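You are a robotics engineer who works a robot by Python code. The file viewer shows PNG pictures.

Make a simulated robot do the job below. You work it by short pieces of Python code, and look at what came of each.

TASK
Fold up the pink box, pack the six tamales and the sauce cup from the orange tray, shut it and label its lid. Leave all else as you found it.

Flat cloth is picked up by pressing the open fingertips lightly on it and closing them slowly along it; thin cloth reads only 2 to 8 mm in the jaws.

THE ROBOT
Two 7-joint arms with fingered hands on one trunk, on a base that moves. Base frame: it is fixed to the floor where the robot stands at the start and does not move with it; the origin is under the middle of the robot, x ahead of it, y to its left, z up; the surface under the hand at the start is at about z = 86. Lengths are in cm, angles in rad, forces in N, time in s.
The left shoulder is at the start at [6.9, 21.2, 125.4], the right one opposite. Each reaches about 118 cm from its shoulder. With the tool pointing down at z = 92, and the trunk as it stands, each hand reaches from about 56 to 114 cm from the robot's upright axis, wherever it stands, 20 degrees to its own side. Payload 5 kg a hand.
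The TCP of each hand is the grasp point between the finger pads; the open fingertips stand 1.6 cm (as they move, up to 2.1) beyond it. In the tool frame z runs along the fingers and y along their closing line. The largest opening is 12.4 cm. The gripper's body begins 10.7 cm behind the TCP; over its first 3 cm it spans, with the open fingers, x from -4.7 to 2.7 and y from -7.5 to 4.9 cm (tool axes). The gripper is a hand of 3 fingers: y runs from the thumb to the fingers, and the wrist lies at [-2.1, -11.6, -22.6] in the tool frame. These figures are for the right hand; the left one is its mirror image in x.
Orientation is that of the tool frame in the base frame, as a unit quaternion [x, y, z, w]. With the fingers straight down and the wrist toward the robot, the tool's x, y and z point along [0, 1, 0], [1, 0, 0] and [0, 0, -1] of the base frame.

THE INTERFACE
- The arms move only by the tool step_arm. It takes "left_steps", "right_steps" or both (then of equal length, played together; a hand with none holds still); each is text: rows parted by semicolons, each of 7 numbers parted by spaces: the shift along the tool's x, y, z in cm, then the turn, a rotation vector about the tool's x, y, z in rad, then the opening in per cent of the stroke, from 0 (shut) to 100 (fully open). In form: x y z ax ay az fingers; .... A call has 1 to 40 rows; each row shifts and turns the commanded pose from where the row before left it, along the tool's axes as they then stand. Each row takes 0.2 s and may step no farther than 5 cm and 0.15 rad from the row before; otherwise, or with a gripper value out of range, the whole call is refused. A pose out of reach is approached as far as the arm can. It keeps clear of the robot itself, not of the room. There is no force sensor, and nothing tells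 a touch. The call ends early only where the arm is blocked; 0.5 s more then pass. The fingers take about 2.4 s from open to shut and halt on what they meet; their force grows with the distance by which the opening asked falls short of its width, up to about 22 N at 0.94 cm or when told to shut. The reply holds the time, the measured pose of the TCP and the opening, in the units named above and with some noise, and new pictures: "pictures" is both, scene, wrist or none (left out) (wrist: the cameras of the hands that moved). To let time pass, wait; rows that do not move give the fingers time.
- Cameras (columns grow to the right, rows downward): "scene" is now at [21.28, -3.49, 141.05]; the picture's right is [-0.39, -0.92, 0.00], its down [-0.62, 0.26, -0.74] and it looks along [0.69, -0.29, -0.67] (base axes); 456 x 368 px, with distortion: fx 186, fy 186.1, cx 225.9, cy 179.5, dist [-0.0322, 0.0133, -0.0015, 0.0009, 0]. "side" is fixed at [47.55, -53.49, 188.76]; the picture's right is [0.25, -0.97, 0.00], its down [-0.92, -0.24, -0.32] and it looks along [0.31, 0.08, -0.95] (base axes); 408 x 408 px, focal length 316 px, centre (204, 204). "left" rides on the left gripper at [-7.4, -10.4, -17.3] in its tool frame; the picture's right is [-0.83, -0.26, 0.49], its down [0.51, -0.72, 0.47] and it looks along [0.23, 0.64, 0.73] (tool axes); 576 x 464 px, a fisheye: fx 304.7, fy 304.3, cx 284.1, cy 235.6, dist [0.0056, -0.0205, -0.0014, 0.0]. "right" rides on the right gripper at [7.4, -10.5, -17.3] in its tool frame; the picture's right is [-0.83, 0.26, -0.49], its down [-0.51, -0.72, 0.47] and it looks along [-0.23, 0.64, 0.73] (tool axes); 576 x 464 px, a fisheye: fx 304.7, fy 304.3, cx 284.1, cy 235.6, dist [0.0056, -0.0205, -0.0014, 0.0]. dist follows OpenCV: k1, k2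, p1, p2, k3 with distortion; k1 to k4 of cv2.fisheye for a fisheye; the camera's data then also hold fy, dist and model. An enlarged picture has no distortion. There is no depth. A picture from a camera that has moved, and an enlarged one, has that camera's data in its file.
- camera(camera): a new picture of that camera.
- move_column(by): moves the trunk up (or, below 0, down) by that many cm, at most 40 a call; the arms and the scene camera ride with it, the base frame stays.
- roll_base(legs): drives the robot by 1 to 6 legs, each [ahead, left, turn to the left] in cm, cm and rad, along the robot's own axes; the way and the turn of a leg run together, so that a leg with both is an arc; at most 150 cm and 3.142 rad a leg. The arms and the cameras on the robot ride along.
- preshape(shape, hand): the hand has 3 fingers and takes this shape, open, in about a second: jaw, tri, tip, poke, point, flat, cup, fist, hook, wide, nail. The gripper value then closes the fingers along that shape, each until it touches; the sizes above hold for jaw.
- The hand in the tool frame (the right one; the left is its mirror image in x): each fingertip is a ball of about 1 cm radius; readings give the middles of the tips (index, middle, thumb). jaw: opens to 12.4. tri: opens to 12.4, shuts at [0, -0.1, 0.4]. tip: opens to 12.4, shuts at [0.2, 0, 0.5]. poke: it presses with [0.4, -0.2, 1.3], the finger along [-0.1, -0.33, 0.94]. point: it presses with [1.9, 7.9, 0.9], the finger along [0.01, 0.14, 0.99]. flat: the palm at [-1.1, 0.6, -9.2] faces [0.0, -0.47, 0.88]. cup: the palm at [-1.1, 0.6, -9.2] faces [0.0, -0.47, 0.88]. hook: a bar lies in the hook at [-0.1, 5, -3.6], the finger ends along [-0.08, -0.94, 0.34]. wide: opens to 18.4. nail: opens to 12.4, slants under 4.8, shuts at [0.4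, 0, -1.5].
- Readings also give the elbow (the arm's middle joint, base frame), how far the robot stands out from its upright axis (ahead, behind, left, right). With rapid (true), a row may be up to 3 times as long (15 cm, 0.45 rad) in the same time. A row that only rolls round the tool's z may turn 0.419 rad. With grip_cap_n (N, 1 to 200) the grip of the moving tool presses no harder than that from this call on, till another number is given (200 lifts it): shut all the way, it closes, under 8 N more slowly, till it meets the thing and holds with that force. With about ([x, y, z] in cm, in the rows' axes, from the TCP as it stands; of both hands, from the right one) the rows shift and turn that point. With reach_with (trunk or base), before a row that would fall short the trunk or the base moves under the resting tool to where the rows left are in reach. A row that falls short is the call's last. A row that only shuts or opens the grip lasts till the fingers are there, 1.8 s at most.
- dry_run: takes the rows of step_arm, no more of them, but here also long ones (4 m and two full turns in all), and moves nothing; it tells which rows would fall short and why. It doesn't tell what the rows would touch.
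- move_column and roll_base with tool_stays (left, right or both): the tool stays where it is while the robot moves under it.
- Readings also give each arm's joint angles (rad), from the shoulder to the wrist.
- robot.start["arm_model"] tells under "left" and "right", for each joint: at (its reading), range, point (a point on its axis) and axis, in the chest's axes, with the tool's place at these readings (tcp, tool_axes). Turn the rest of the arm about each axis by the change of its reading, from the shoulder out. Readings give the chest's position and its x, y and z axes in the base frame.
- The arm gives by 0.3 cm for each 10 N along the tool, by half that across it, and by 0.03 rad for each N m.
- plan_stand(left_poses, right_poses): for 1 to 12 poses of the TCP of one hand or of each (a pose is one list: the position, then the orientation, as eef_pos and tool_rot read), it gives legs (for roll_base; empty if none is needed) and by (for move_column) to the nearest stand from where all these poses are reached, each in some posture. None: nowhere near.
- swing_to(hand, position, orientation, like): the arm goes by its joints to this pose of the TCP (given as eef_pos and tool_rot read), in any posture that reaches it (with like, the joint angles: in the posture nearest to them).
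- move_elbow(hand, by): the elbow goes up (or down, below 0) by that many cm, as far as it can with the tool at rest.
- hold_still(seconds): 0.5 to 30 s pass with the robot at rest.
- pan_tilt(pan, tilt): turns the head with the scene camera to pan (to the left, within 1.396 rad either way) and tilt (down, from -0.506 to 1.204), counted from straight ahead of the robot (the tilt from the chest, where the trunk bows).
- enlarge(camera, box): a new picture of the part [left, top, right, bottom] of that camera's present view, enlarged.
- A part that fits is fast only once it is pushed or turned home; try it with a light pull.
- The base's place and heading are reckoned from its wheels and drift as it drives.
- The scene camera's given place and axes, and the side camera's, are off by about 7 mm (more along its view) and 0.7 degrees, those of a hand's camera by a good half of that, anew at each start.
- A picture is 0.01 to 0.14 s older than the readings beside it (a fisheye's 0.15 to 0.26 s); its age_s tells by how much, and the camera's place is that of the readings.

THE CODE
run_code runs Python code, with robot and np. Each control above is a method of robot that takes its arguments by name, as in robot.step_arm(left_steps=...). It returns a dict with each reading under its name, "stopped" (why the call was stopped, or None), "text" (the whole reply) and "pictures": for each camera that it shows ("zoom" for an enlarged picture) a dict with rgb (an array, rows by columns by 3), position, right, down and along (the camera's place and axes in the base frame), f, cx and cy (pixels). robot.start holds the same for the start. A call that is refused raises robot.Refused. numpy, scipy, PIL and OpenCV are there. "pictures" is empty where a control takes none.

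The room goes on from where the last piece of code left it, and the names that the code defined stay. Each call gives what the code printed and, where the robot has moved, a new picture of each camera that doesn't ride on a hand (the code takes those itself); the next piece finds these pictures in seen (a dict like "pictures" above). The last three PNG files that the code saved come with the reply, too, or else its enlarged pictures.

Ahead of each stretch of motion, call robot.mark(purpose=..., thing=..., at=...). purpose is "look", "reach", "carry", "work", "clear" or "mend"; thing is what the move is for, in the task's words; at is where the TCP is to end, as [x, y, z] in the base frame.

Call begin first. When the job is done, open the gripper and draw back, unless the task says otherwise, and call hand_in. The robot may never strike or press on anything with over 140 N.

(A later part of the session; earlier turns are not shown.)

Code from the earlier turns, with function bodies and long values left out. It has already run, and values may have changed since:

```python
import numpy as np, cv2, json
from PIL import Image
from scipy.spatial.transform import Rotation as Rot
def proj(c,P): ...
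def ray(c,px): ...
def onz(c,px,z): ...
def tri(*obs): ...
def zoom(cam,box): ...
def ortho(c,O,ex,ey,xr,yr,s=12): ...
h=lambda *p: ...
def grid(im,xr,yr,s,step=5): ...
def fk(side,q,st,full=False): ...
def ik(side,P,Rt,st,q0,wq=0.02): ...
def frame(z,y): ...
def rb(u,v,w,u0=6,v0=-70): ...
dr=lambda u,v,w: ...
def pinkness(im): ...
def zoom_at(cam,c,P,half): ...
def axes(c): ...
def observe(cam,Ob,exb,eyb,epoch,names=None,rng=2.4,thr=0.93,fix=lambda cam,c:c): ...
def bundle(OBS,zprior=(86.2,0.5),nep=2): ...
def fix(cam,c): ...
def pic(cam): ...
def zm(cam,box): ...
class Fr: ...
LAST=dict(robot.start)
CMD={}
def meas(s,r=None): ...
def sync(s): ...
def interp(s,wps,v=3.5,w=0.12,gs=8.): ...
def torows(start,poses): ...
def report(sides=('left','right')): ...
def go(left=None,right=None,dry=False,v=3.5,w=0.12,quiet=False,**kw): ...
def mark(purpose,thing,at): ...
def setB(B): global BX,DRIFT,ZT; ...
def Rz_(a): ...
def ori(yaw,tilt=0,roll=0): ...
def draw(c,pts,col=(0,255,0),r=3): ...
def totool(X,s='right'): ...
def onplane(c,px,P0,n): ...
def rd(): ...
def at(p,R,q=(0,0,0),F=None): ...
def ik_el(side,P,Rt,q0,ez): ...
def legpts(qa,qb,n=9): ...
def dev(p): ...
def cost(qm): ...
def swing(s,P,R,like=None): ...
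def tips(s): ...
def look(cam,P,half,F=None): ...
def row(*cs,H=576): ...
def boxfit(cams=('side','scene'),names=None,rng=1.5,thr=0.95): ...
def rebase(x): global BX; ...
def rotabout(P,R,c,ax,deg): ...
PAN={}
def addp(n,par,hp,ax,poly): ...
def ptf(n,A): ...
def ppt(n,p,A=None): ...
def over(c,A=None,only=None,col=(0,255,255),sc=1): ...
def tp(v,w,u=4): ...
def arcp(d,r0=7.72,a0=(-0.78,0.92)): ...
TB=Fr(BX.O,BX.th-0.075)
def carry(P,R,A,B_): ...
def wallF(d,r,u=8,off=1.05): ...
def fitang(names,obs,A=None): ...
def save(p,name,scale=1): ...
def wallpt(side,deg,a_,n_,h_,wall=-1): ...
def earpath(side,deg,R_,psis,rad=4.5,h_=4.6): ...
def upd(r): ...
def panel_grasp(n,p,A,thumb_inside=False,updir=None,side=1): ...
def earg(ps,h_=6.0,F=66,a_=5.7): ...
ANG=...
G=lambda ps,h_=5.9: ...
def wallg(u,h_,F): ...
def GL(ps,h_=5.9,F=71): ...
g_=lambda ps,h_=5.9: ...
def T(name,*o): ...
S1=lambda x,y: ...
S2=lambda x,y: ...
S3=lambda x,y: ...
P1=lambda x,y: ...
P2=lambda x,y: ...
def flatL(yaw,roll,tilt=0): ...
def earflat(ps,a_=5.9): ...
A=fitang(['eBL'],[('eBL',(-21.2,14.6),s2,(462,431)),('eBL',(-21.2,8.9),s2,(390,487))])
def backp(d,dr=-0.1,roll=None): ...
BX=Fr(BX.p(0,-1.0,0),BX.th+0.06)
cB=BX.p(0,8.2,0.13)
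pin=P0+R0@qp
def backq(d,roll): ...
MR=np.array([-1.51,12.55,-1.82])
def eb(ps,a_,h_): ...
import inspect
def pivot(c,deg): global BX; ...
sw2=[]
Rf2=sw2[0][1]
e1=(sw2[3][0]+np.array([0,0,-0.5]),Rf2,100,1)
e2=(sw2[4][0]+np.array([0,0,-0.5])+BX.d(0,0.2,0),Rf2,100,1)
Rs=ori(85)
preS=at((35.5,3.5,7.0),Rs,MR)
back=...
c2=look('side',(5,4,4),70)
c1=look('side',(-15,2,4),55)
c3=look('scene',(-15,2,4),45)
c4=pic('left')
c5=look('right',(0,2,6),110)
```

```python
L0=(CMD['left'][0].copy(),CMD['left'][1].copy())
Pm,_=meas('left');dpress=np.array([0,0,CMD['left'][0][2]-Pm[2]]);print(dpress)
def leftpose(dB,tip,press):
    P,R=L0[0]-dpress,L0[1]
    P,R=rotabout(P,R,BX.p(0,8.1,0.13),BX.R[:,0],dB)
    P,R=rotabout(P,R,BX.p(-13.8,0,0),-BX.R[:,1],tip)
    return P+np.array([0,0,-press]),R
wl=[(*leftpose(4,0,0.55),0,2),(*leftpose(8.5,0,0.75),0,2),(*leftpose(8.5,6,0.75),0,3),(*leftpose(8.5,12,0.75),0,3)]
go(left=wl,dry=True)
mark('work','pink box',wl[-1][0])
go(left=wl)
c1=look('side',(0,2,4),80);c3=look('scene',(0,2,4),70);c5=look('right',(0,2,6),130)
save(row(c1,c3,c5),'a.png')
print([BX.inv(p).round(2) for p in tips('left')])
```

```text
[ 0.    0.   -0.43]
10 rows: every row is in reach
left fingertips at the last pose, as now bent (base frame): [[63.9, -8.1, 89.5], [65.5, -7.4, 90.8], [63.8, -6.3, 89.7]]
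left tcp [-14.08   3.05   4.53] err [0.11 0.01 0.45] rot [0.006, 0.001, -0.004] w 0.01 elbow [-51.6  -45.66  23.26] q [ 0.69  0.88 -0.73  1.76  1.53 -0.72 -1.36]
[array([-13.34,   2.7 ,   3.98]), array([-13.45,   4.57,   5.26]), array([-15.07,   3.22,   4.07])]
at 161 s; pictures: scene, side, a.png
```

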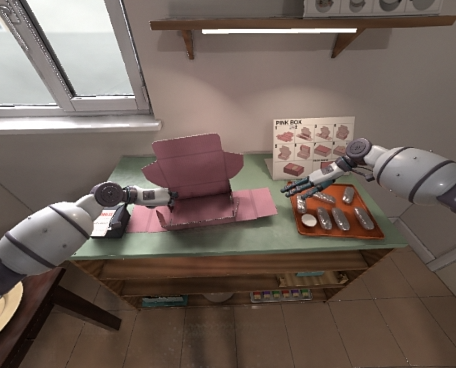

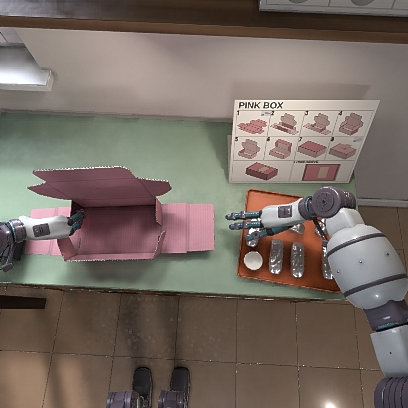

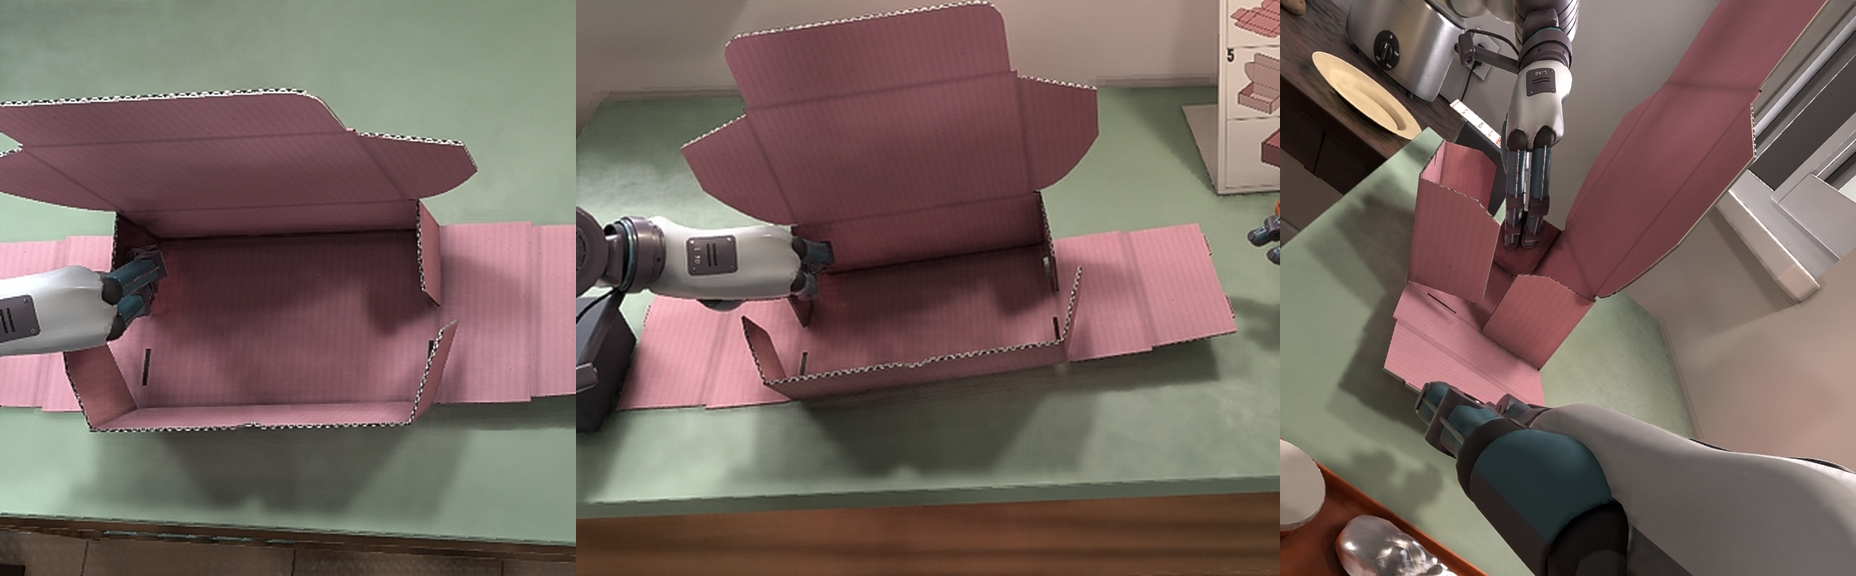

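```python
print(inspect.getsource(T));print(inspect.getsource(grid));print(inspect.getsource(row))
c1=look('side',(24,0,4),36);c3=look('scene',(24,0,4),30);c5=look('right',(26,0,4),80)
save(row(grid(c1),grid(c3),grid(c5),H=640),'a.png')
```

```text
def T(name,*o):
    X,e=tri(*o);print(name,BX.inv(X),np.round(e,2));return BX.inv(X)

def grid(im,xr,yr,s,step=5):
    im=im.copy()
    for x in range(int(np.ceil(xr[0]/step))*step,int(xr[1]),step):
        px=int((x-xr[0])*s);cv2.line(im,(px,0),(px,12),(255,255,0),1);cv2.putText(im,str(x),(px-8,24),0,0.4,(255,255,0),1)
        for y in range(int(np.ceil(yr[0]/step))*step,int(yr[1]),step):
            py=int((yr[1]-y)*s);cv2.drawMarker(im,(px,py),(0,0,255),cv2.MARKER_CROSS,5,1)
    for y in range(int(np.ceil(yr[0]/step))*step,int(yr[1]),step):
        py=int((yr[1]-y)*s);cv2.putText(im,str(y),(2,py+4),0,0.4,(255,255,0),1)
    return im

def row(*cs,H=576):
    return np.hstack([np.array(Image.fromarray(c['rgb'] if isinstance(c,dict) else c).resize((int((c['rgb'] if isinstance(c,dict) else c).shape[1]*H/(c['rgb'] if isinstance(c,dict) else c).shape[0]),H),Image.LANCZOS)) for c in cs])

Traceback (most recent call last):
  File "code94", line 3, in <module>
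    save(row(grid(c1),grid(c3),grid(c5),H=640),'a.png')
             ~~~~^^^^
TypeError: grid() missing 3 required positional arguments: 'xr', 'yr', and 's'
at 161 s; pictures: 1806_zoom.png, 1808_zoom.png, 1810_zoom.png
```

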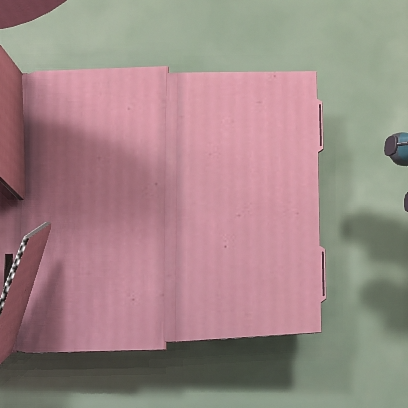

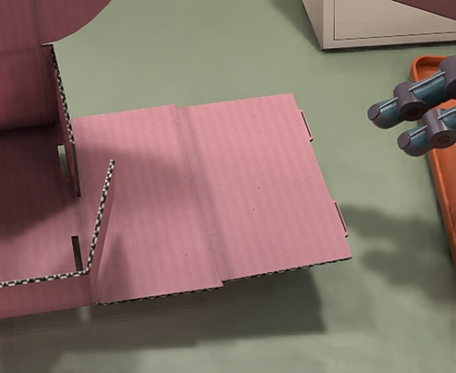

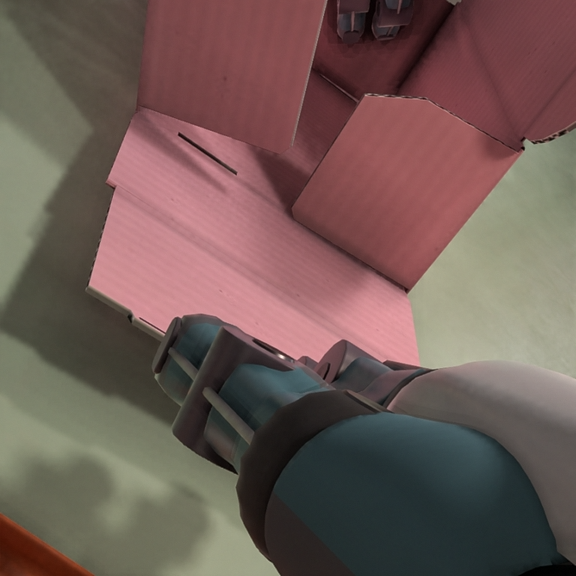

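```python
a=T('tip near',(c1,(321,332)),(c3,(352,257)),(c5,(87,286)))
b=T('tip far',(c1,(316,71)),(c3,(292,93)))
c=T('outer near',(c1,(166,349)),(c3,(222,285)),(c5,(108,181)))
d=T('outer far',(c1,(168,66)),(c3,(175,104)))
e=T('crease near',(c3,(94,304)),(c5,(137,108)))
print([BX.inv(p).round(1) for p in tips('right')])
# tray and its contents, for clearance
c6=look('side',(48,-4,3),50);c7=look('scene',(48,-4,3),45)
save(row(c6,c7),'a.png')
```

```text
tip near [30.6  -7.33  4.52] [0.1  0.07 0.05]
tip far [30.46  7.65  4.92] [0.02 0.02]
outer near [21.96 -8.01  3.49] [0.14 0.08 0.08]
outer far [21.83  8.35  3.84] [0.01 0.01]
crease near [13.53 -8.02  2.77] [0.06 0.06]
[array([36.1, -0.9,  8.2]), array([35.2,  2.3,  7.6]), array([40.5, -4.9, 10.9])]
at 161 s; pictures: a.png
```

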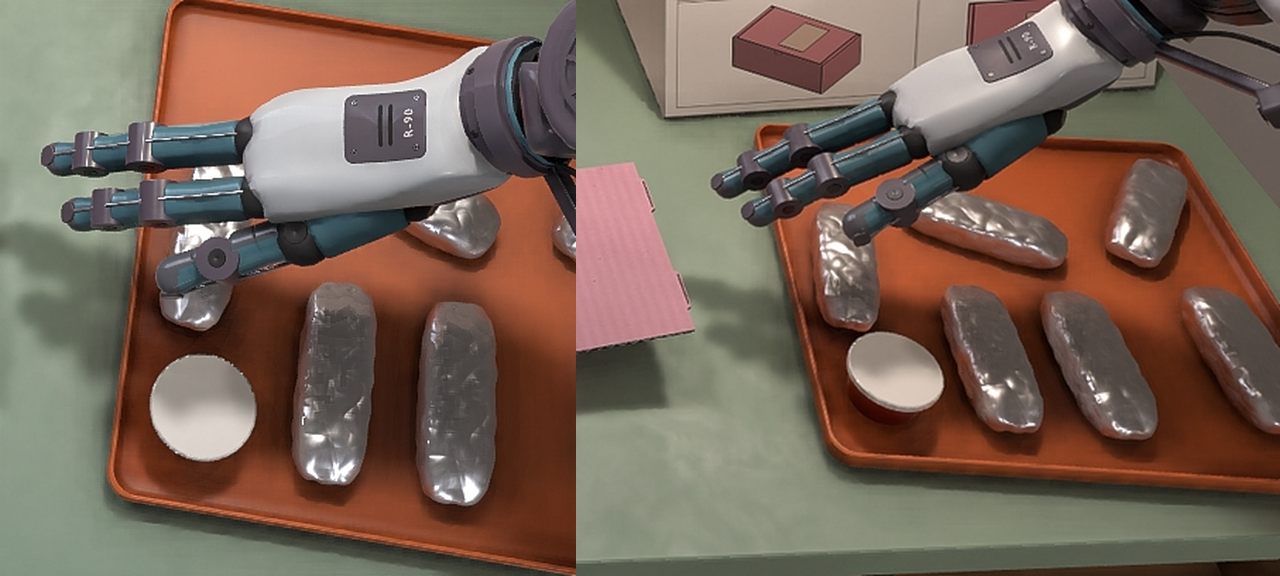

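```python
sync('right');CMD['right'][2]=100.
print(LAST['right_fingertips'])
MRn=np.array(LAST['right_fingertips'][1]);MRn=(MRn+np.array(MR))/2
Rs=ori(88)
def fp(u,w,v=3.8): return at((u,v,w),Rs,MRn)
rw=[(fp(32.8,4.6,3.4),Rs,100,2),(fp(32.3,2.1),Rs,100,2),(fp(29.0,2.0),Rs,100,2),(fp(27.8,4.0),Rs,100,1),(fp(26.8,6.2),Rs,100,1)]
go(right=rw,dry=True)
mark('reach','right side wall of the pink box',rw[2][0])
go(right=rw)
c1=look('side',(18,2,4),60);c3=look('scene',(20,2,4),45)
save(row(c1,c3),'a.png')
print([BX.inv(p).round(1) for p in tips('right')])
```

```text
[[1.56, 11.83, -3.03], [-1.48, 13.07, -2.45], [5.05, 6.98, -5.73]]
8 rows: every row is in reach
right fingertips at the last pose, as now bent (base frame): [[72.8, -48.2, 93.1], [75.6, -46.3, 92.5], [70.5, -53.7, 95.9]]
right tcp [39.49  1.91  4.06] err [-0.06  0.05 -0.  ] rot [0.003, -0.005, 0.005] w 11.91 elbow [ 63.35 -38.28  33.27] q [ 1.11  0.94 -1.07  1.38  1.84 -1.25 -1.33]
[array([27.6,  0.7,  7. ]), array([26.5,  3.8,  6.5]), array([32.3, -3. ,  9.7])]
at 163 s; pictures: scene, side, a.png
```

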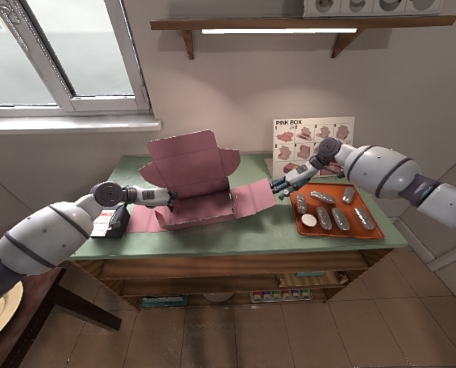

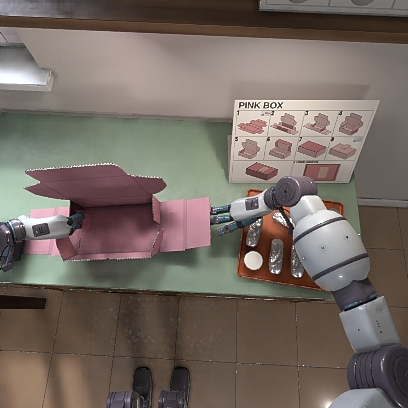

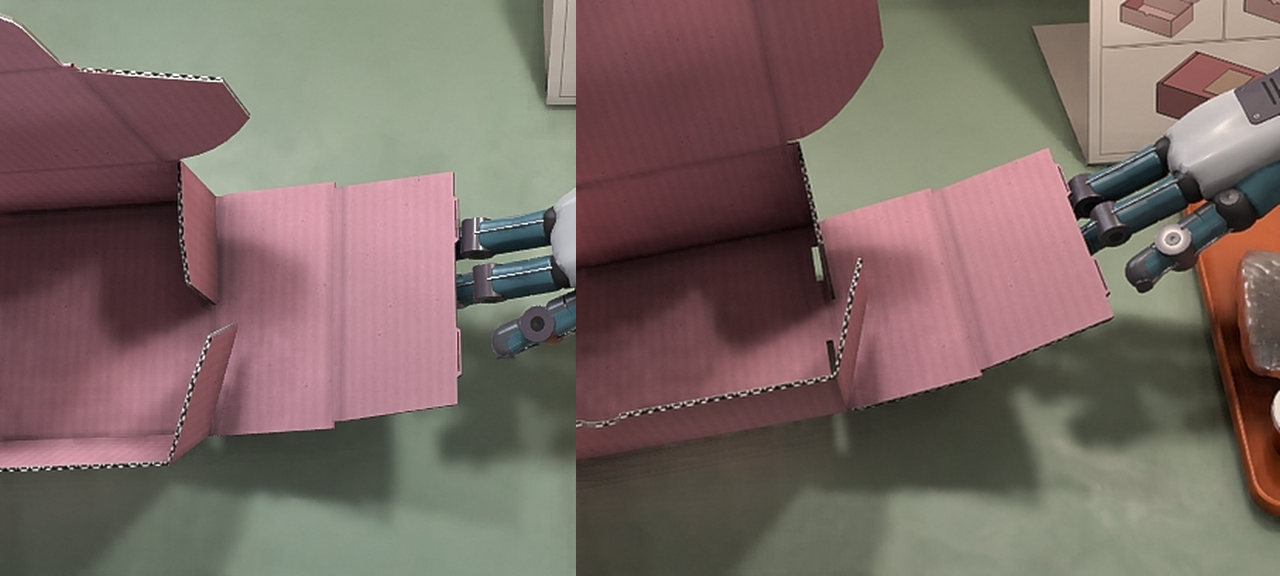

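```python
wl=[(*leftpose(8.5,5,0.75),0,2),(*leftpose(8.5,-1.5,0.75),0,2),(*leftpose(1.5,-1.5,0.65),0,3)]
rw=[(fp(26.2,6.6),Rs,100,2),(fp(25.3,7.2),Rs,100,2),(fp(24.2,8.3),Rs,100,3)]
mark('work','right side wall of the pink box',rw[-1][0])
go(left=wl,right=rw)
ANG.update(B=85,oR=30,sR=10,iR=10)
c1=look('side',(0,2,4),80);c3=look('scene',(0,2,4),70);c5=look('left',(10,0,6),130)
save(row(over(c1),over(c3),c5),'a.png')
print([BX.inv(p).round(1) for p in tips('right')],[BX.inv(p).round(2) for p in tips('left')])
```

```text
left tcp [-13.     3.59   5.  ] err [ 0.04 -0.06  0.28] rot [0.002, -0.001, 0.001] w 0.01 elbow [-49.48 -40.54  24.71] q [ 0.86  0.82 -0.84  1.76  1.28 -0.98 -1.09]
right tcp [36.91  1.94  6.27] err [-0.04  0.08  0.11] rot [0.003, -0.005, 0.005] w 11.91 elbow [ 63.17 -37.66  33.91] q [ 1.14  0.94 -1.09  1.43  1.84 -1.24 -1.26]
[array([25. ,  0.7,  9.2]), array([23.9,  3.8,  8.5]), array([29.8, -2.9, 12. ])] [array([-12.38,   2.96,   4.16]), array([-12.69,   5.04,   5.46]), array([-14.16,   3.58,   4.57])]
at 165 s; pictures: scene, side, a.png
```

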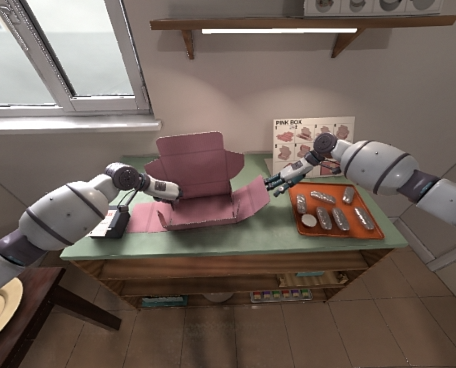

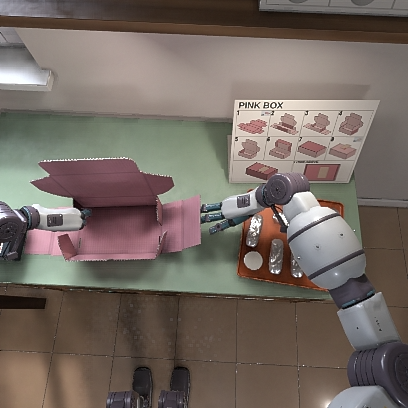

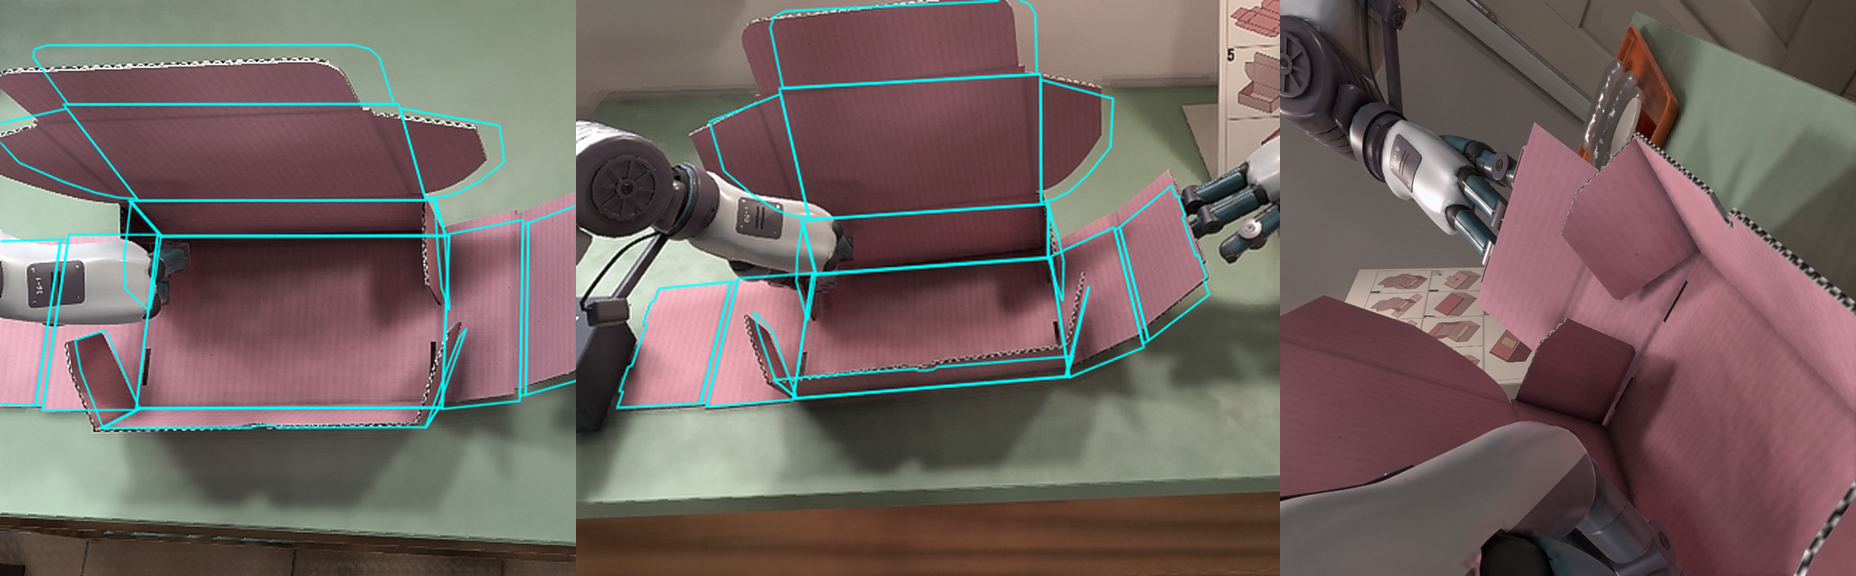

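```python
from scipy.optimize import least_squares
from scipy.ndimage import map_coordinates, gaussian_filter
from matplotlib.path import Path as _P
```

```text
Traceback (most recent call last):
  File "code98", line 3, in <module>
    from matplotlib.path import Path as _P
ModuleNotFoundError: No module named 'matplotlib'
at 165 s; pictures: none, as the robot has not moved
```

```python
from scipy.optimize import least_squares
from scipy.ndimage import map_coordinates, gaussian_filter
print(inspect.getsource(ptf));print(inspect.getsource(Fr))
POSE=dict(du=0.,dv=0.,dw=0.,rx=0.,ry=0.,rz=0.)
def bworld(q,A):
    # pose terms: ry tips the right side up about the left crease, rx tips the front up about the back crease, rz yaw (deg)
    q=np.array(q,float)
    c=np.array([A.get('piv',-13.8),0,0]);q=(q-c)@Rot.from_rotvec([0,-np.radians(A.get('ry',0)),0]).as_matrix().T+c
    c=np.array([0,8.2,0]);q=(q-c)@Rot.from_rotvec([-np.radians(A.get('rx',0)),0,0]).as_matrix().T+c
    q=q@Rot.from_rotvec([0,0,np.radians(A.get('rz',0))]).as_matrix().T+np.array([A.get('du',0),A.get('dv',0),A.get('dw',0)])
    return q@BX.R.T+BX.O
def over(c,A=None,only=None,col=(0,255,255),sc=1):
    A=A or ANG
    im=np.array(Image.fromarray(c['rgb']).resize((int(c['rgb'].shape[1]*sc),int(c['rgb'].shape[0]*sc)),Image.LANCZOS))
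    for n in (only or PAN):
        q=ppt(n,PAN[n][3],A);q=np.vstack([q,q[:1]]);q=np.vstack([np.linspace(q[i],q[i+1],6) for i in range(len(q)-1)])
        W=bworld(q,A)
        if ((W-c['position'])@c['along']).min()<1: continue
        cv2.polylines(im,[np.round((proj(c,W)*sc-.5)*8).astype(np.int32)],False,col,1,cv2.LINE_AA,3)
    return im
HID={'base':[0,1,2,3],'F':[8],'B':[3,1],'lid':[0,1,2,3],'tuck':[7],'eFR':[0],'eBR':[0],'eFL':[0],'eBL':[0],'oR':[1,3],'oL':[1,3],'sR':[1,3],'sL':[1,3],'iR':[11],'iL':[11],'fR':[6],'fL':[6]}
HID['F']=[8,0,7];HID['B']=[0,1,2,3]
SAMP={}
for n in PAN:
    pl=np.array(PAN[n][3],float)[:,:2];S=[]
    for i in range(len(pl)):
        if i in HID[n]: continue
        a,b=pl[i],pl[(i+1)%len(pl)];L=np.linalg.norm(b-a)
        if L<1.4: continue
        k=max(1,int(L/1.2))
        for t in (np.arange(k)+.5)/k: S.append([*(a+t*(b-a)),*((b-a)/L)])
    SAMP[n]=np.array(S).reshape(-1,4)
def visible(W,cam,A,own):
    ok=np.ones(len(W),bool);C=cam['position']
    for n in PAN:
        if n==own: continue
        pl=np.array(PAN[n][3],float)[:,:2];o,ex,ey=bworld(ppt(n,[[0,0],[1,0],[0,1]],A),A);ex=ex-o;ey=ey-o;nn=np.cross(ex,ey)
        den=(W-C)@nn;t=((o-C)@nn)/np.where(abs(den)<1e-9,1e-9,den);X=C+t[:,None]*(W-C)-o
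        front=(t>0)&((1-t)*np.linalg.norm(W-C,axis=1)>0.7)
        for i in np.where(front&ok)[0]:
            if cv2.pointPolygonTest(pl.astype(np.float32),(float(X[i]@ex),float(X[i]@ey)),True)>-0.25: ok[i]=False
    return ok
def pinkness(rgb):
    f=gaussian_filter(rgb.astype(float),(0.7,0.7,0))+6
    return np.log(f[...,0]/f[...,1]),np.log(f.sum(-1)),np.log(f[...,2]/f[...,1])
def efit(cams,names,A=None,rngs=(1.6,1.0,0.6,0.4),skip=(),prior=0.02):
    A=dict(A or ANG);A0=dict(A);FT_=[pinkness(c['rgb']) for c in cams]
    for rg in rngs:
        obs=[]
        for c,(pk,lu,bg) in zip(cams,FT_):
            Hh,Ww=pk.shape
            for n,S in SAMP.items():
                if not len(S) or n in skip: continue
                p3=np.c_[S[:,:2],np.full(len(S),0.13)];W=bworld(ppt(n,p3,A),A)
                if ((W-c['position'])@c['along']).min()<3: continue
                W2=bworld(ppt(n,p3+np.c_[S[:,2:]*0.2,np.zeros(len(S))],A),A)
                uv=proj(c,W);tv=proj(c,W2)-uv;tl=np.linalg.norm(tv,axis=1);nv=np.c_[-tv[:,1],tv[:,0]]/tl[:,None]
                sc=c['f']/np.linalg.norm(W-c['position'],axis=1)
                ok=visible(W,c,A,n)&(uv[:,0]>8)&(uv[:,0]<Ww-8)&(uv[:,1]>8)&(uv[:,1]<Hh-8)&(tl/0.2>0.25*sc)
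                idx=[];tg=[]
                for i in np.where(ok)[0]:
                    ts=np.arange(-rg,rg+1e-6,0.04)*sc[i];h=0.12*sc[i]+0.6;tt=tv[i]/tl[i]
                    def sm(im,off): return np.mean([map_coordinates(im,((uv[i]+(ts+off)[:,None]*nv[i]+k*sc[i]*tt)-.5)[:,::-1].T,order=1,mode='nearest') for k in (-.4,-.2,0,.2,.4)],0)
                    pa,pb=sm(pk,h),sm(pk,-h);la,lb=sm(lu,h),sm(lu,-h)
                    g=(2*abs(pa-pb)+0.6*abs(la-lb))*(np.maximum(pa,pb)>0.25)*(np.maximum(sm(bg,h),sm(bg,-h))>-0.02)*(1-0.4*(ts/ts[-1])**2)
                    j=g.argmax()
                    if g[j]>0.12 and 0<j<len(ts)-1: idx.append(i);tg.append(uv[i]+ts[j]*nv[i])
                if idx: obs.append((c,n,p3[idx],np.array(tg),nv[idx],sc[idx]))
        def f(x):
            A.update(zip(names,x))
            return np.concatenate([((proj(c,bworld(ppt(n,p,A),A))-tg)*nv).sum(1)/sc for c,n,p,tg,nv,sc in obs]+[prior*np.array([A[k]-A0.get(k,0) for k in names])])
        s=least_squares(f,[A.get(k,0.) for k in names],loss='cauchy',f_scale=rg/4,max_nfev=12);A.update(zip(names,s.x))
    print({k:round(float(A[k]),1 if k[0] not in 'dr' else 2) for k in names},'n',len(s.fun),'med',np.median(abs(s.fun)).round(2));return A
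import time;t0=time.time()
A=efit([c1,c3,c5],['du','dv','rz','ry','F','B','lid','eFR','eBR','eFL','oR','sR','iR'],dict(ANG,ry=3.5,B=88,oL=3.5,oR=27),skip=('eBL',))
print(time.time()-t0)
save(row(over(c1,A),over(c3,A),over(c5,A)),'a.png')
```

```text
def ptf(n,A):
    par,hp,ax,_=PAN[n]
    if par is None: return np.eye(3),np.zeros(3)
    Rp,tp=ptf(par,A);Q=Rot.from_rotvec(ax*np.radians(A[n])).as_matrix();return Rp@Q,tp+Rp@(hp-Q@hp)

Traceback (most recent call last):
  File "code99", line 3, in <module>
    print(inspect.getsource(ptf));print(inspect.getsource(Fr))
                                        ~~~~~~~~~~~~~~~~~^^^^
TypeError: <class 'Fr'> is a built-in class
at 165 s; pictures: none, as the robot has not moved
```

```python
print({k:(v[1],v[2]) for k,v in PAN.items() if v[0]})
def bworld(q,A):
    q=np.array(q,float)
    c=np.array([A.get('piv',-13.8),0,0]);q=(q-c)@Rot.from_rotvec([0,-np.radians(A.get('ry',0)),0]).as_matrix().T+c
    c=np.array([0,8.2,0]);q=(q-c)@Rot.from_rotvec([-np.radians(A.get('rx',0)),0,0]).as_matrix().T+c
    q=q@Rot.from_rotvec([0,0,np.radians(A.get('rz',0))]).as_matrix().T+np.array([A.get('du',0),A.get('dv',0),A.get('dw',0)])
    return q@BX.R.T+BX.O
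def over(c,A=None,only=None,col=(0,255,255),sc=1):
    A=A or ANG
    im=np.array(Image.fromarray(c['rgb']).resize((int(c['rgb'].shape[1]*sc),int(c['rgb'].shape[0]*sc)),Image.LANCZOS))
    for n in (only or PAN):
        q=ppt(n,PAN[n][3],A);q=np.vstack([q,q[:1]]);q=np.vstack([np.linspace(q[i],q[i+1],6) for i in range(len(q)-1)])
        W=bworld(q,A)
        if ((W-c['position'])@c['along']).min()<1: continue
        cv2.polylines(im,[np.round((proj(c,W)*sc-.5)*8).astype(np.int32)],False,col,1,cv2.LINE_AA,3)
    return im
HID={'base':[0,1,2,3],'F':[8,0,7],'B':[0,1,2,3],'lid':[0,1,2,3],'tuck':[7],'eFR':[0],'eBR':[0],'eFL':[0],'eBL':[0],'oR':[1,3],'oL':[1,3],'sR':[1,3],'sL':[1,3],'iR':[11],'iL':[11],'fR':[6],'fL':[6]}
SAMP={}
for n in PAN:
    pl=np.array(PAN[n][3],float)[:,:2];S=[]
    for i in range(len(pl)):
        if i in HID[n]: continue
        a,b=pl[i],pl[(i+1)%len(pl)];L=np.linalg.norm(b-a)
        if L<1.4: continue
        k=max(1,int(L/1.2))
        for t in (np.arange(k)+.5)/k: S.append([*(a+t*(b-a)),*((b-a)/L)])
    SAMP[n]=np.array(S).reshape(-1,4)
def visible(W,cam,A,own):
    ok=np.ones(len(W),bool);C=cam['position']
    for n in PAN:
        if n==own: continue
        pl=np.array(PAN[n][3],float)[:,:2];o,ex,ey=bworld(ppt(n,[[0,0],[1,0],[0,1]],A),A);ex=ex-o;ey=ey-o;nn=np.cross(ex,ey)
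        den=(W-C)@nn;t=((o-C)@nn)/np.where(abs(den)<1e-9,1e-9,den);X=C+t[:,None]*(W-C)-o
        front=(t>0)&((1-t)*np.linalg.norm(W-C,axis=1)>0.7)
        for i in np.where(front&ok)[0]:
            if cv2.pointPolygonTest(pl.astype(np.float32),(float(X[i]@ex),float(X[i]@ey)),True)>-0.25: ok[i]=False
    return ok
def pinkness(rgb):
    f=gaussian_filter(rgb.astype(float),(0.7,0.7,0))+6
    return np.log(f[...,0]/f[...,1]),np.log(f.sum(-1)),np.log(f[...,2]/f[...,1])
def efit(cams,names,A=None,rngs=(1.6,1.0,0.6,0.4),skip=(),prior=0.02):
    A=dict(A or ANG);A0=dict(A);FT_=[pinkness(c['rgb']) for c in cams]
    for rg in rngs:
        obs=[]
        for c,(pk,lu,bg) in zip(cams,FT_):
            Hh,Ww=pk.shape
            for n,S in SAMP.items():
                if not len(S) or n in skip: continue
                p3=np.c_[S[:,:2],np.full(len(S),0.13)];W=bworld(ppt(n,p3,A),A)
                if ((W-c['position'])@c['along']).min()<3: continue
                W2=bworld(ppt(n,p3+np.c_[S[:,2:]*0.2,np.zeros(len(S))],A),A)
                uv=proj(c,W);tv=proj(c,W2)-uv;tl=np.linalg.norm(tv,axis=1);nv=np.c_[-tv[:,1],tv[:,0]]/tl[:,None]
                sc=c['f']/np.linalg.norm(W-c['position'],axis=1)
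                ok=visible(W,c,A,n)&(uv[:,0]>8)&(uv[:,0]<Ww-8)&(uv[:,1]>8)&(uv[:,1]<Hh-8)&(tl/0.2>0.25*sc)
                idx=[];tg=[]
                for i in np.where(ok)[0]:
                    ts=np.arange(-rg,rg+1e-6,0.04)*sc[i];h=0.12*sc[i]+0.6;tt=tv[i]/tl[i]
                    def sm(im,off):
                        g_=uv[i]+(ts+off)[None,:,None]*nv[i]+np.array([-.4,-.2,0,.2,.4])[:,None,None]*sc[i]*tt-.5
                        return map_coordinates(im,[g_[...,1],g_[...,0]],order=1,mode='nearest').mean(0)
                    pa,pb=sm(pk,h),sm(pk,-h);la,lb=sm(lu,h),sm(lu,-h)
                    g=(2*abs(pa-pb)+0.6*abs(la-lb))*(np.maximum(pa,pb)>0.25)*(np.maximum(sm(bg,h),sm(bg,-h))>-0.02)*(1-0.4*(ts/ts[-1])**2)
                    j=g.argmax()
                    if g[j]>0.12 and 0<j<len(ts)-1: idx.append(i);tg.append(uv[i]+ts[j]*nv[i])
                if idx: obs.append((c,n,p3[idx],np.array(tg),nv[idx],sc[idx]))
        def f(x):
            A.update(zip(names,x))
            return np.concatenate([((proj(c,bworld(ppt(n,p,A),A))-tg)*nv).sum(1)/sc for c,n,p,tg,nv,sc in obs]+[prior*np.array([A[k]-A0.get(k,0) for k in names])])
        s=least_squares(f,[A.get(k,0.) for k in names],loss='cauchy',f_scale=rg/4,max_nfev=12);A.update(zip(names,s.x))
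    print({k:round(float(A[k]),1 if k[0] not in 'dr' else 2) for k in names},'n',len(s.fun),'med',np.median(abs(s.fun)).round(2));return A
import time;t0=time.time()
A=efit([c1,c3,c5],['du','dv','rz','ry','F','B','lid','eFR','eBR','eFL','oR','sR','iR'],dict(ANG,ry=3.5,B=88,oL=3.5,oR=27),skip=('eBL',))
print(time.time()-t0)
save(row(over(c1,A),over(c3,A),over(c5,A)),'a.png')
```

```text
{'F': (array([ 0. , -8.2,  0.1]), array([-1.,  0.,  0.])), 'B': (array([0. , 8.2, 0.1]), array([1., 0., 0.])), 'lid': (array([ 0. , 16.4,  0.1]), array([1., 0., 0.])), 'tuck': (array([ 0. , 32.3,  0.1]), array([1., 0., 0.])), 'eFR': (array([13.5,  0. ,  0.1]), array([ 0., -1.,  0.])), 'eBR': (array([13.5,  0. ,  0.1]), array([ 0., -1.,  0.])), 'oR': (array([13.8,  0. ,  0.1]), array([ 0., -1.,  0.])), 'sR': (array([22.2,  0. ,  0.1]), array([ 0., -1.,  0.])), 'iR': (array([22.9,  0. ,  0.1]), array([ 0., -1.,  0.])), 'fR': (array([12.65,  0.  ,  0.1 ]), array([ 0., -1.,  0.])), 'eFL': (array([-13.5,   0. ,   0.1]), array([0., 1., 0.])), 'eBL': (array([-13.5,   0. ,   0.1]), array([0., 1., 0.])), 'oL': (array([-13.8,   0. ,   0.1]), array([0., 1., 0.])), 'sL': (array([-22.2,   0. ,   0.1]), array([0., 1., 0.])), 'iL': (array([-22.9,   0. ,   0.1]), array([0., 1., 0.])), 'fL': (array([-12.65,   0.  ,   0.1 ]), array([0., 1., 0.]))}
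{'du': -0.07, 'dv': 0.05, 'rz': 0.52, 'ry': 3.76, 'F': 69.3, 'B': 87.3, 'lid': 0.2, 'eFR': 72.6, 'eBR': 90.1, 'eFL': 68.0, 'oR': 29.5, 'sR': 9.3, 'iR': 9.1} n 388 med 0.04
2.697762966156006
at 165 s; pictures: a.png
```

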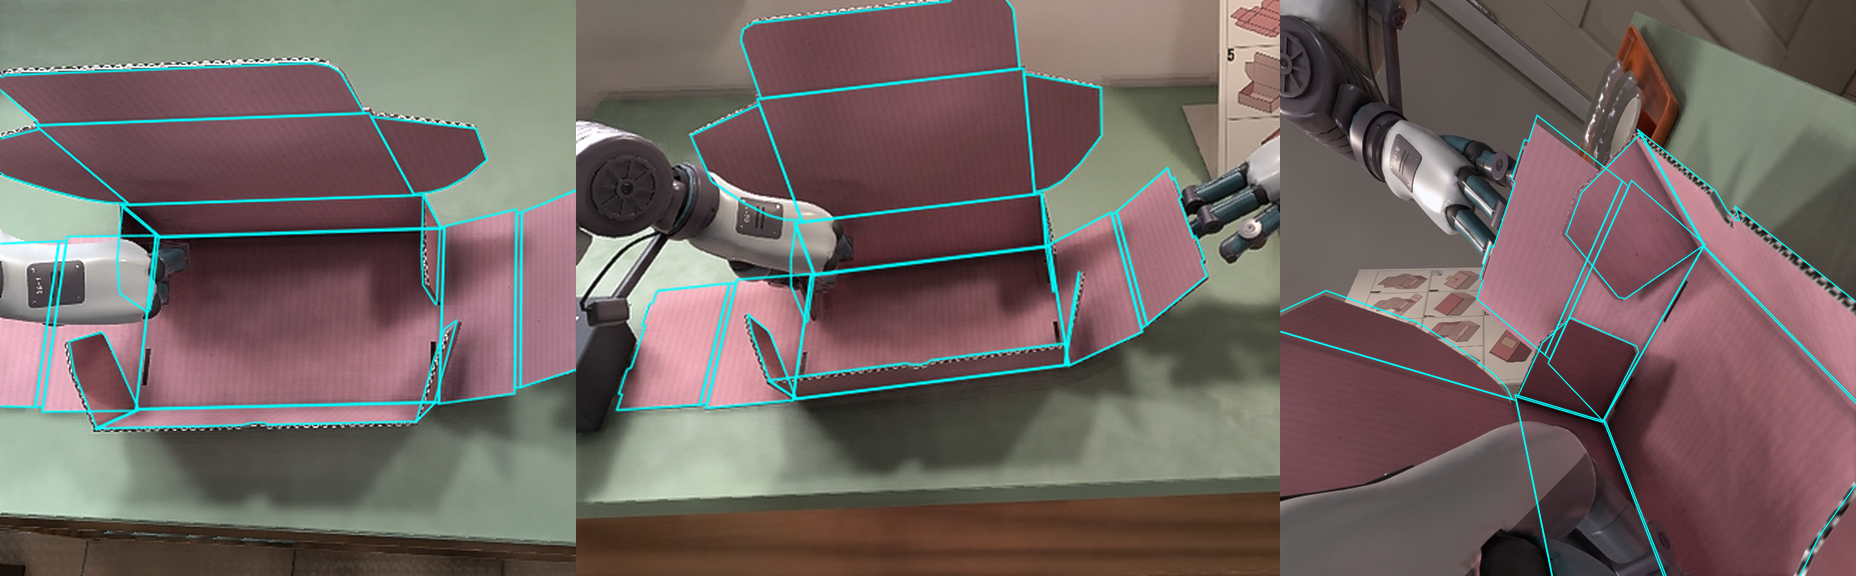

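```python
ANG=dict(A)
wl=[(*leftpose(0,-5,0.75),0,2)]
rw=[(fp(21.5,10.0),Rs,100,2),(fp(18.5,11.8),Rs,100,2),(fp(15.8,13.0),Rs,100,2)]
mark('work','right side wall of the pink box',rw[-1][0])
go(left=wl,right=rw)
def shots(cen=(0,2,5),cams=('side','scene','left')):
    return [look(c,cen,{'side':80,'scene':70}.get(c,150)) for c in cams]
ALL=['du','dv','rz','ry','F','B','lid','eFR','eBR','eFL','oR','sR','iR']
cs=shots()
A=efit(cs,ALL,dict(ANG,oR=65,sR=22,iR=22,eFR=80),skip=('eBL',),rngs=(2.5,1.6,1,0.6,0.4))
save(row(*[over(c,A) for c in cs]),'a.png')
```

```text
left tcp [-12.7    3.7    4.99] err [ 0.   -0.08  0.31] rot [0.005, -0.004, 0.002] w 0.01 elbow [-48.33 -38.9   25.13] q [ 0.9   0.8  -0.87  1.75  1.23 -1.04 -1.04]
right tcp [28.52  1.91 10.94] err [-0.03  0.05  0.08] rot [0.002, -0.002, 0.005] w 11.91 elbow [ 61.35 -34.98  34.46] q [ 1.2   0.89 -1.11  1.55  1.78 -1.23 -1.06]
{'du': -0.21, 'dv': 0.21, 'rz': 0.41, 'ry': -0.1, 'F': 66.0, 'B': 87.8, 'lid': -0.6, 'eFR': 83.1, 'eBR': 86.6, 'eFL': 67.7, 'oR': 83.2, 'sR': 12.5, 'iR': -0.7} n 397 med 0.05
at 167 s; pictures: scene, side, a.png
```

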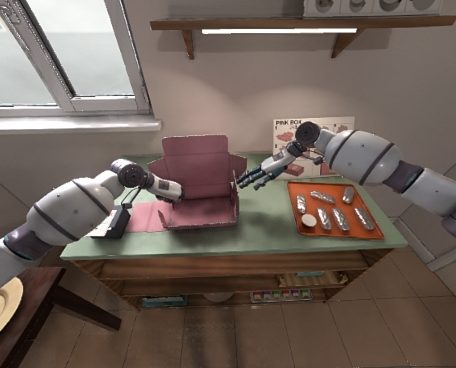

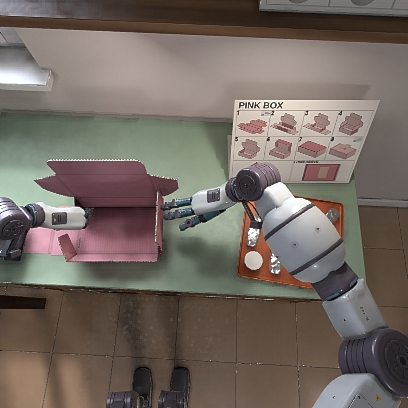

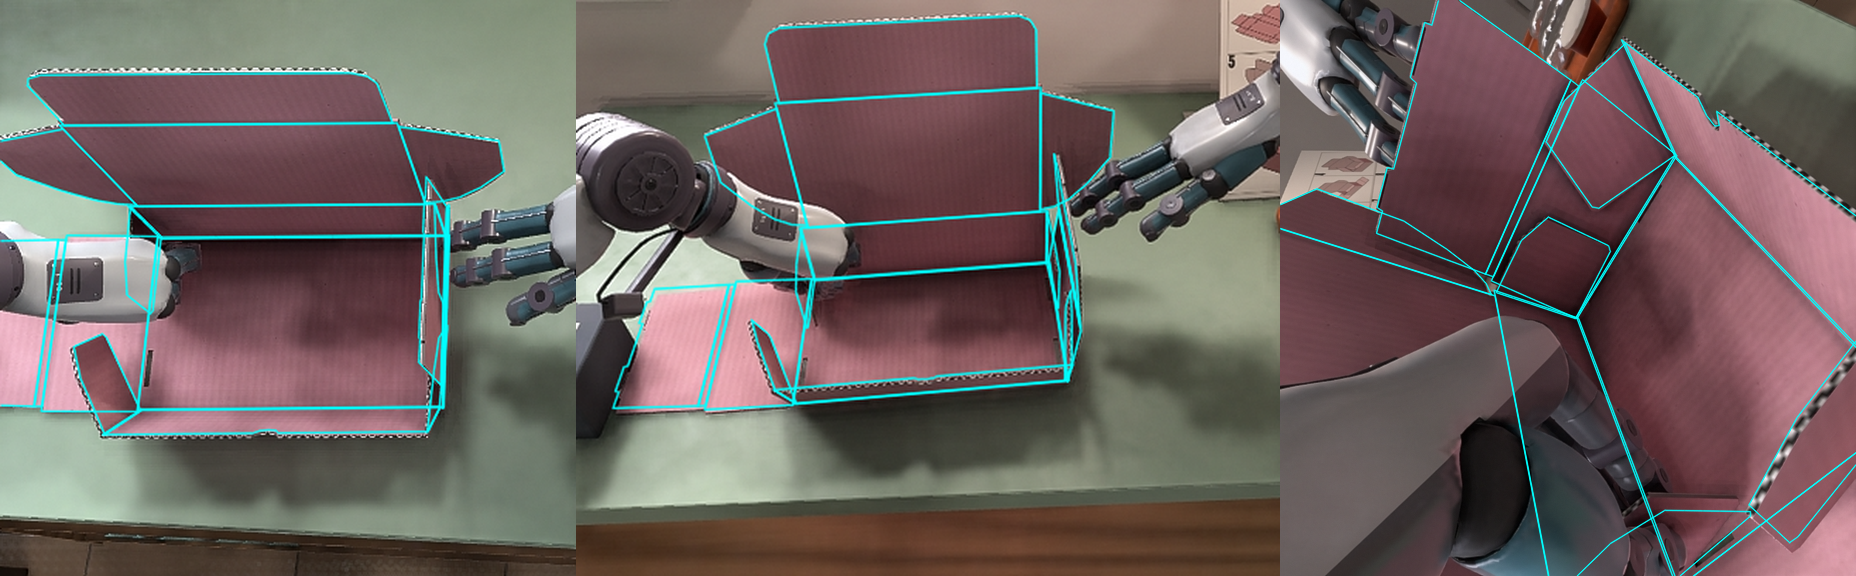

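```python
ANG=dict(A)
mark('reach','right inner wall of the pink box',CMD['right'][0])
r=upd(robot.preshape(shape='jaw',hand='right'))
print(LAST['right_fingertips']);report()
cs=shots(cams=('side','scene','left','right'))
A=efit(cs,ALL,dict(ANG,oR=68,sR=5,iR=5,eFR=78),skip=('eBL',),rngs=(2.5,1.6,1,0.6,0.4))
save(row(*[over(c,A) for c in cs],H=480),'a.png')
```

```text
[[0.76, 7.43, 0.23], [-1.59, 7.58, 0.35], [1.23, -6.12, 0.49]]
left tcp [-12.71   3.71   4.98] err [-0.01 -0.08  0.3 ] rot [0.005, -0.004, 0.002] w 0.04 elbow [-48.33 -38.9   25.13] q [ 0.9   0.8  -0.87  1.75  1.23 -1.04 -1.04]
right tcp [28.53  1.92 10.91] err [-0.02  0.06  0.05] rot [0.002, -0.002, 0.007] w 11.75 elbow [ 61.35 -34.98  34.46] q [ 1.2   0.89 -1.11  1.55  1.78 -1.23 -1.06]
{'du': -0.16, 'dv': 0.2, 'rz': 0.36, 'ry': -0.08, 'F': 66.4, 'B': 87.0, 'lid': 0.4, 'eFR': 77.8, 'eBR': 87.1, 'eFL': 67.2, 'oR': 65.2, 'sR': 5.4, 'iR': 5.2} n 509 med 0.07
at 169 s; pictures: scene, side, a.png
```

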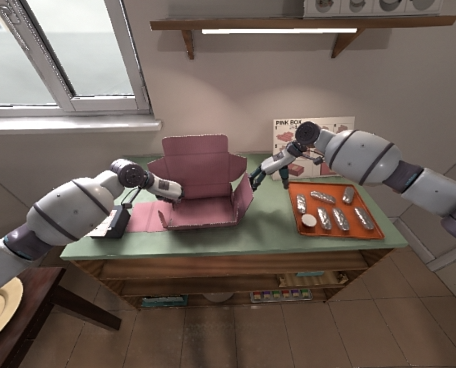

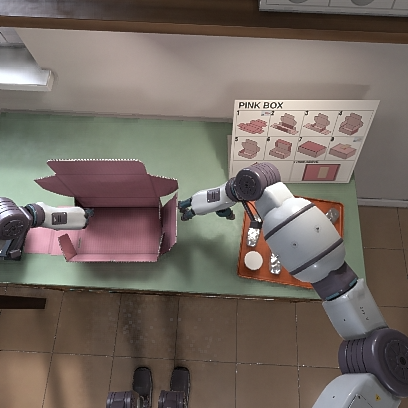

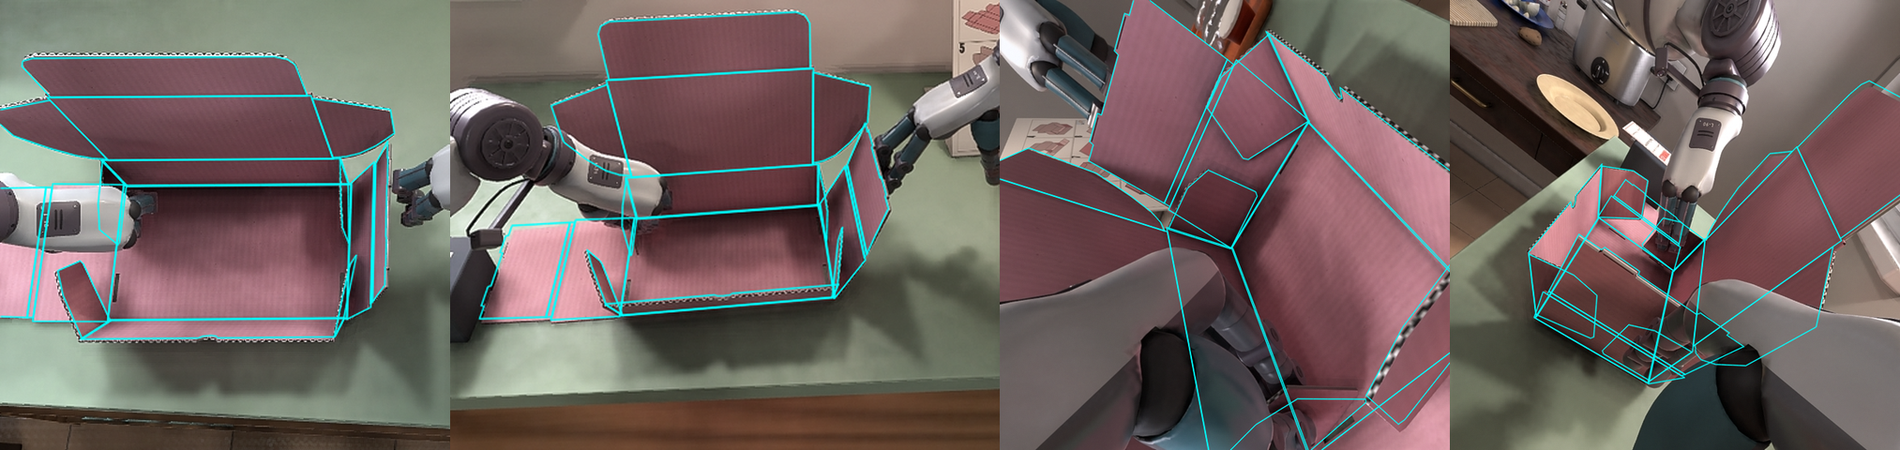

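```python
ANG=dict(A)
def commit():
    global BX
    rebase([ANG.get('du',0),ANG.get('dv',0),np.radians(ANG.get('rz',0))]);ANG.update(du=0.,dv=0.,rz=0.)
BX_L0=BX
commit()
def jawpose(f,t,v,side=1):
    """fingertip and thumb-tip centres in (u,w), for the wall on side (+1 right, -1 left); u given as for the right"""
    f=np.array(f,float);t=np.array(t,float);d=f-t;D=np.linalg.norm(d);tilt=np.degrees(np.arctan2(d[1],-d[0]))
    R=ori(90*side,tilt);m=(f+t)/2;g=float(np.clip((D-2.1)/12.25*100,0,100))
    return at((side*m[0],v,m[1]),R,(0,0,0.4+0.5*np.sin(np.pi*g/100))),R,g
way=[((17.5,12.6),(30.2,9.8),2.2),((14.6,13.5),(24.8,8.4),2.2),((11.9,13.4),(20.3,7.8),2.0),((9.7,12.1),(17.0,7.2),1.5),((8.3,9.9),(15.1,6.3),1.0)]
rw=[(*jawpose(*x),3) for x in way]
print([round(x[2]) for x in rw])
go(right=rw,dry=True)
mark('work','right inner wall of the pink box',rw[-1][0])
go(right=rw)
cs=shots(cams=('side','scene','left','right'))
A=efit(cs,ALL,dict(ANG,oR=89,sR=45,iR=45,eFR=90,eBR=90),skip=('eBL',),rngs=(1.6,1,0.6,0.4))
save(row(*[over(c,A) for c in cs[:3]]),'a.png')
z=[look('scene',(11,-2,6),30),look('left',(12,-2,6),70),look('side',(11,-2,6),36)]
save(row(*z),'b.png')
print([BX.inv(p).round(1) for p in tips('right')])
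```

```text
[89, 76, 65, 55, 46]
15 rows: every row is in reach
right fingertips at the last pose, as now bent (base frame): [[66.7, -26.9, 97.8], [69.1, -26.7, 97.5], [70.8, -38.9, 91.4]]
right tcp [12.22  1.12  9.21] err [0.1  0.12 0.32] rot [0.009, 0.014, -0.001] w 5.67 elbow [ 55.05 -34.99  25.62] q [ 1.    0.71 -0.98  1.48  2.1  -1.03 -1.32]
{'du': -0.23, 'dv': 0.02, 'rz': -0.46, 'ry': -0.53, 'F': 72.5, 'B': 86.8, 'lid': -0.6, 'eFR': 89.9, 'eBR': 86.6, 'eFL': 68.6, 'oR': 94.2, 'sR': 45.8, 'iR': 32.9} n 413 med 0.08
[array([ 8.7,  0.3, 10.5]), array([ 8.8,  2.7, 10.7]), array([15.4,  1.1,  7.1])]
at 173 s; pictures: scene, side, a.png, b.png
```

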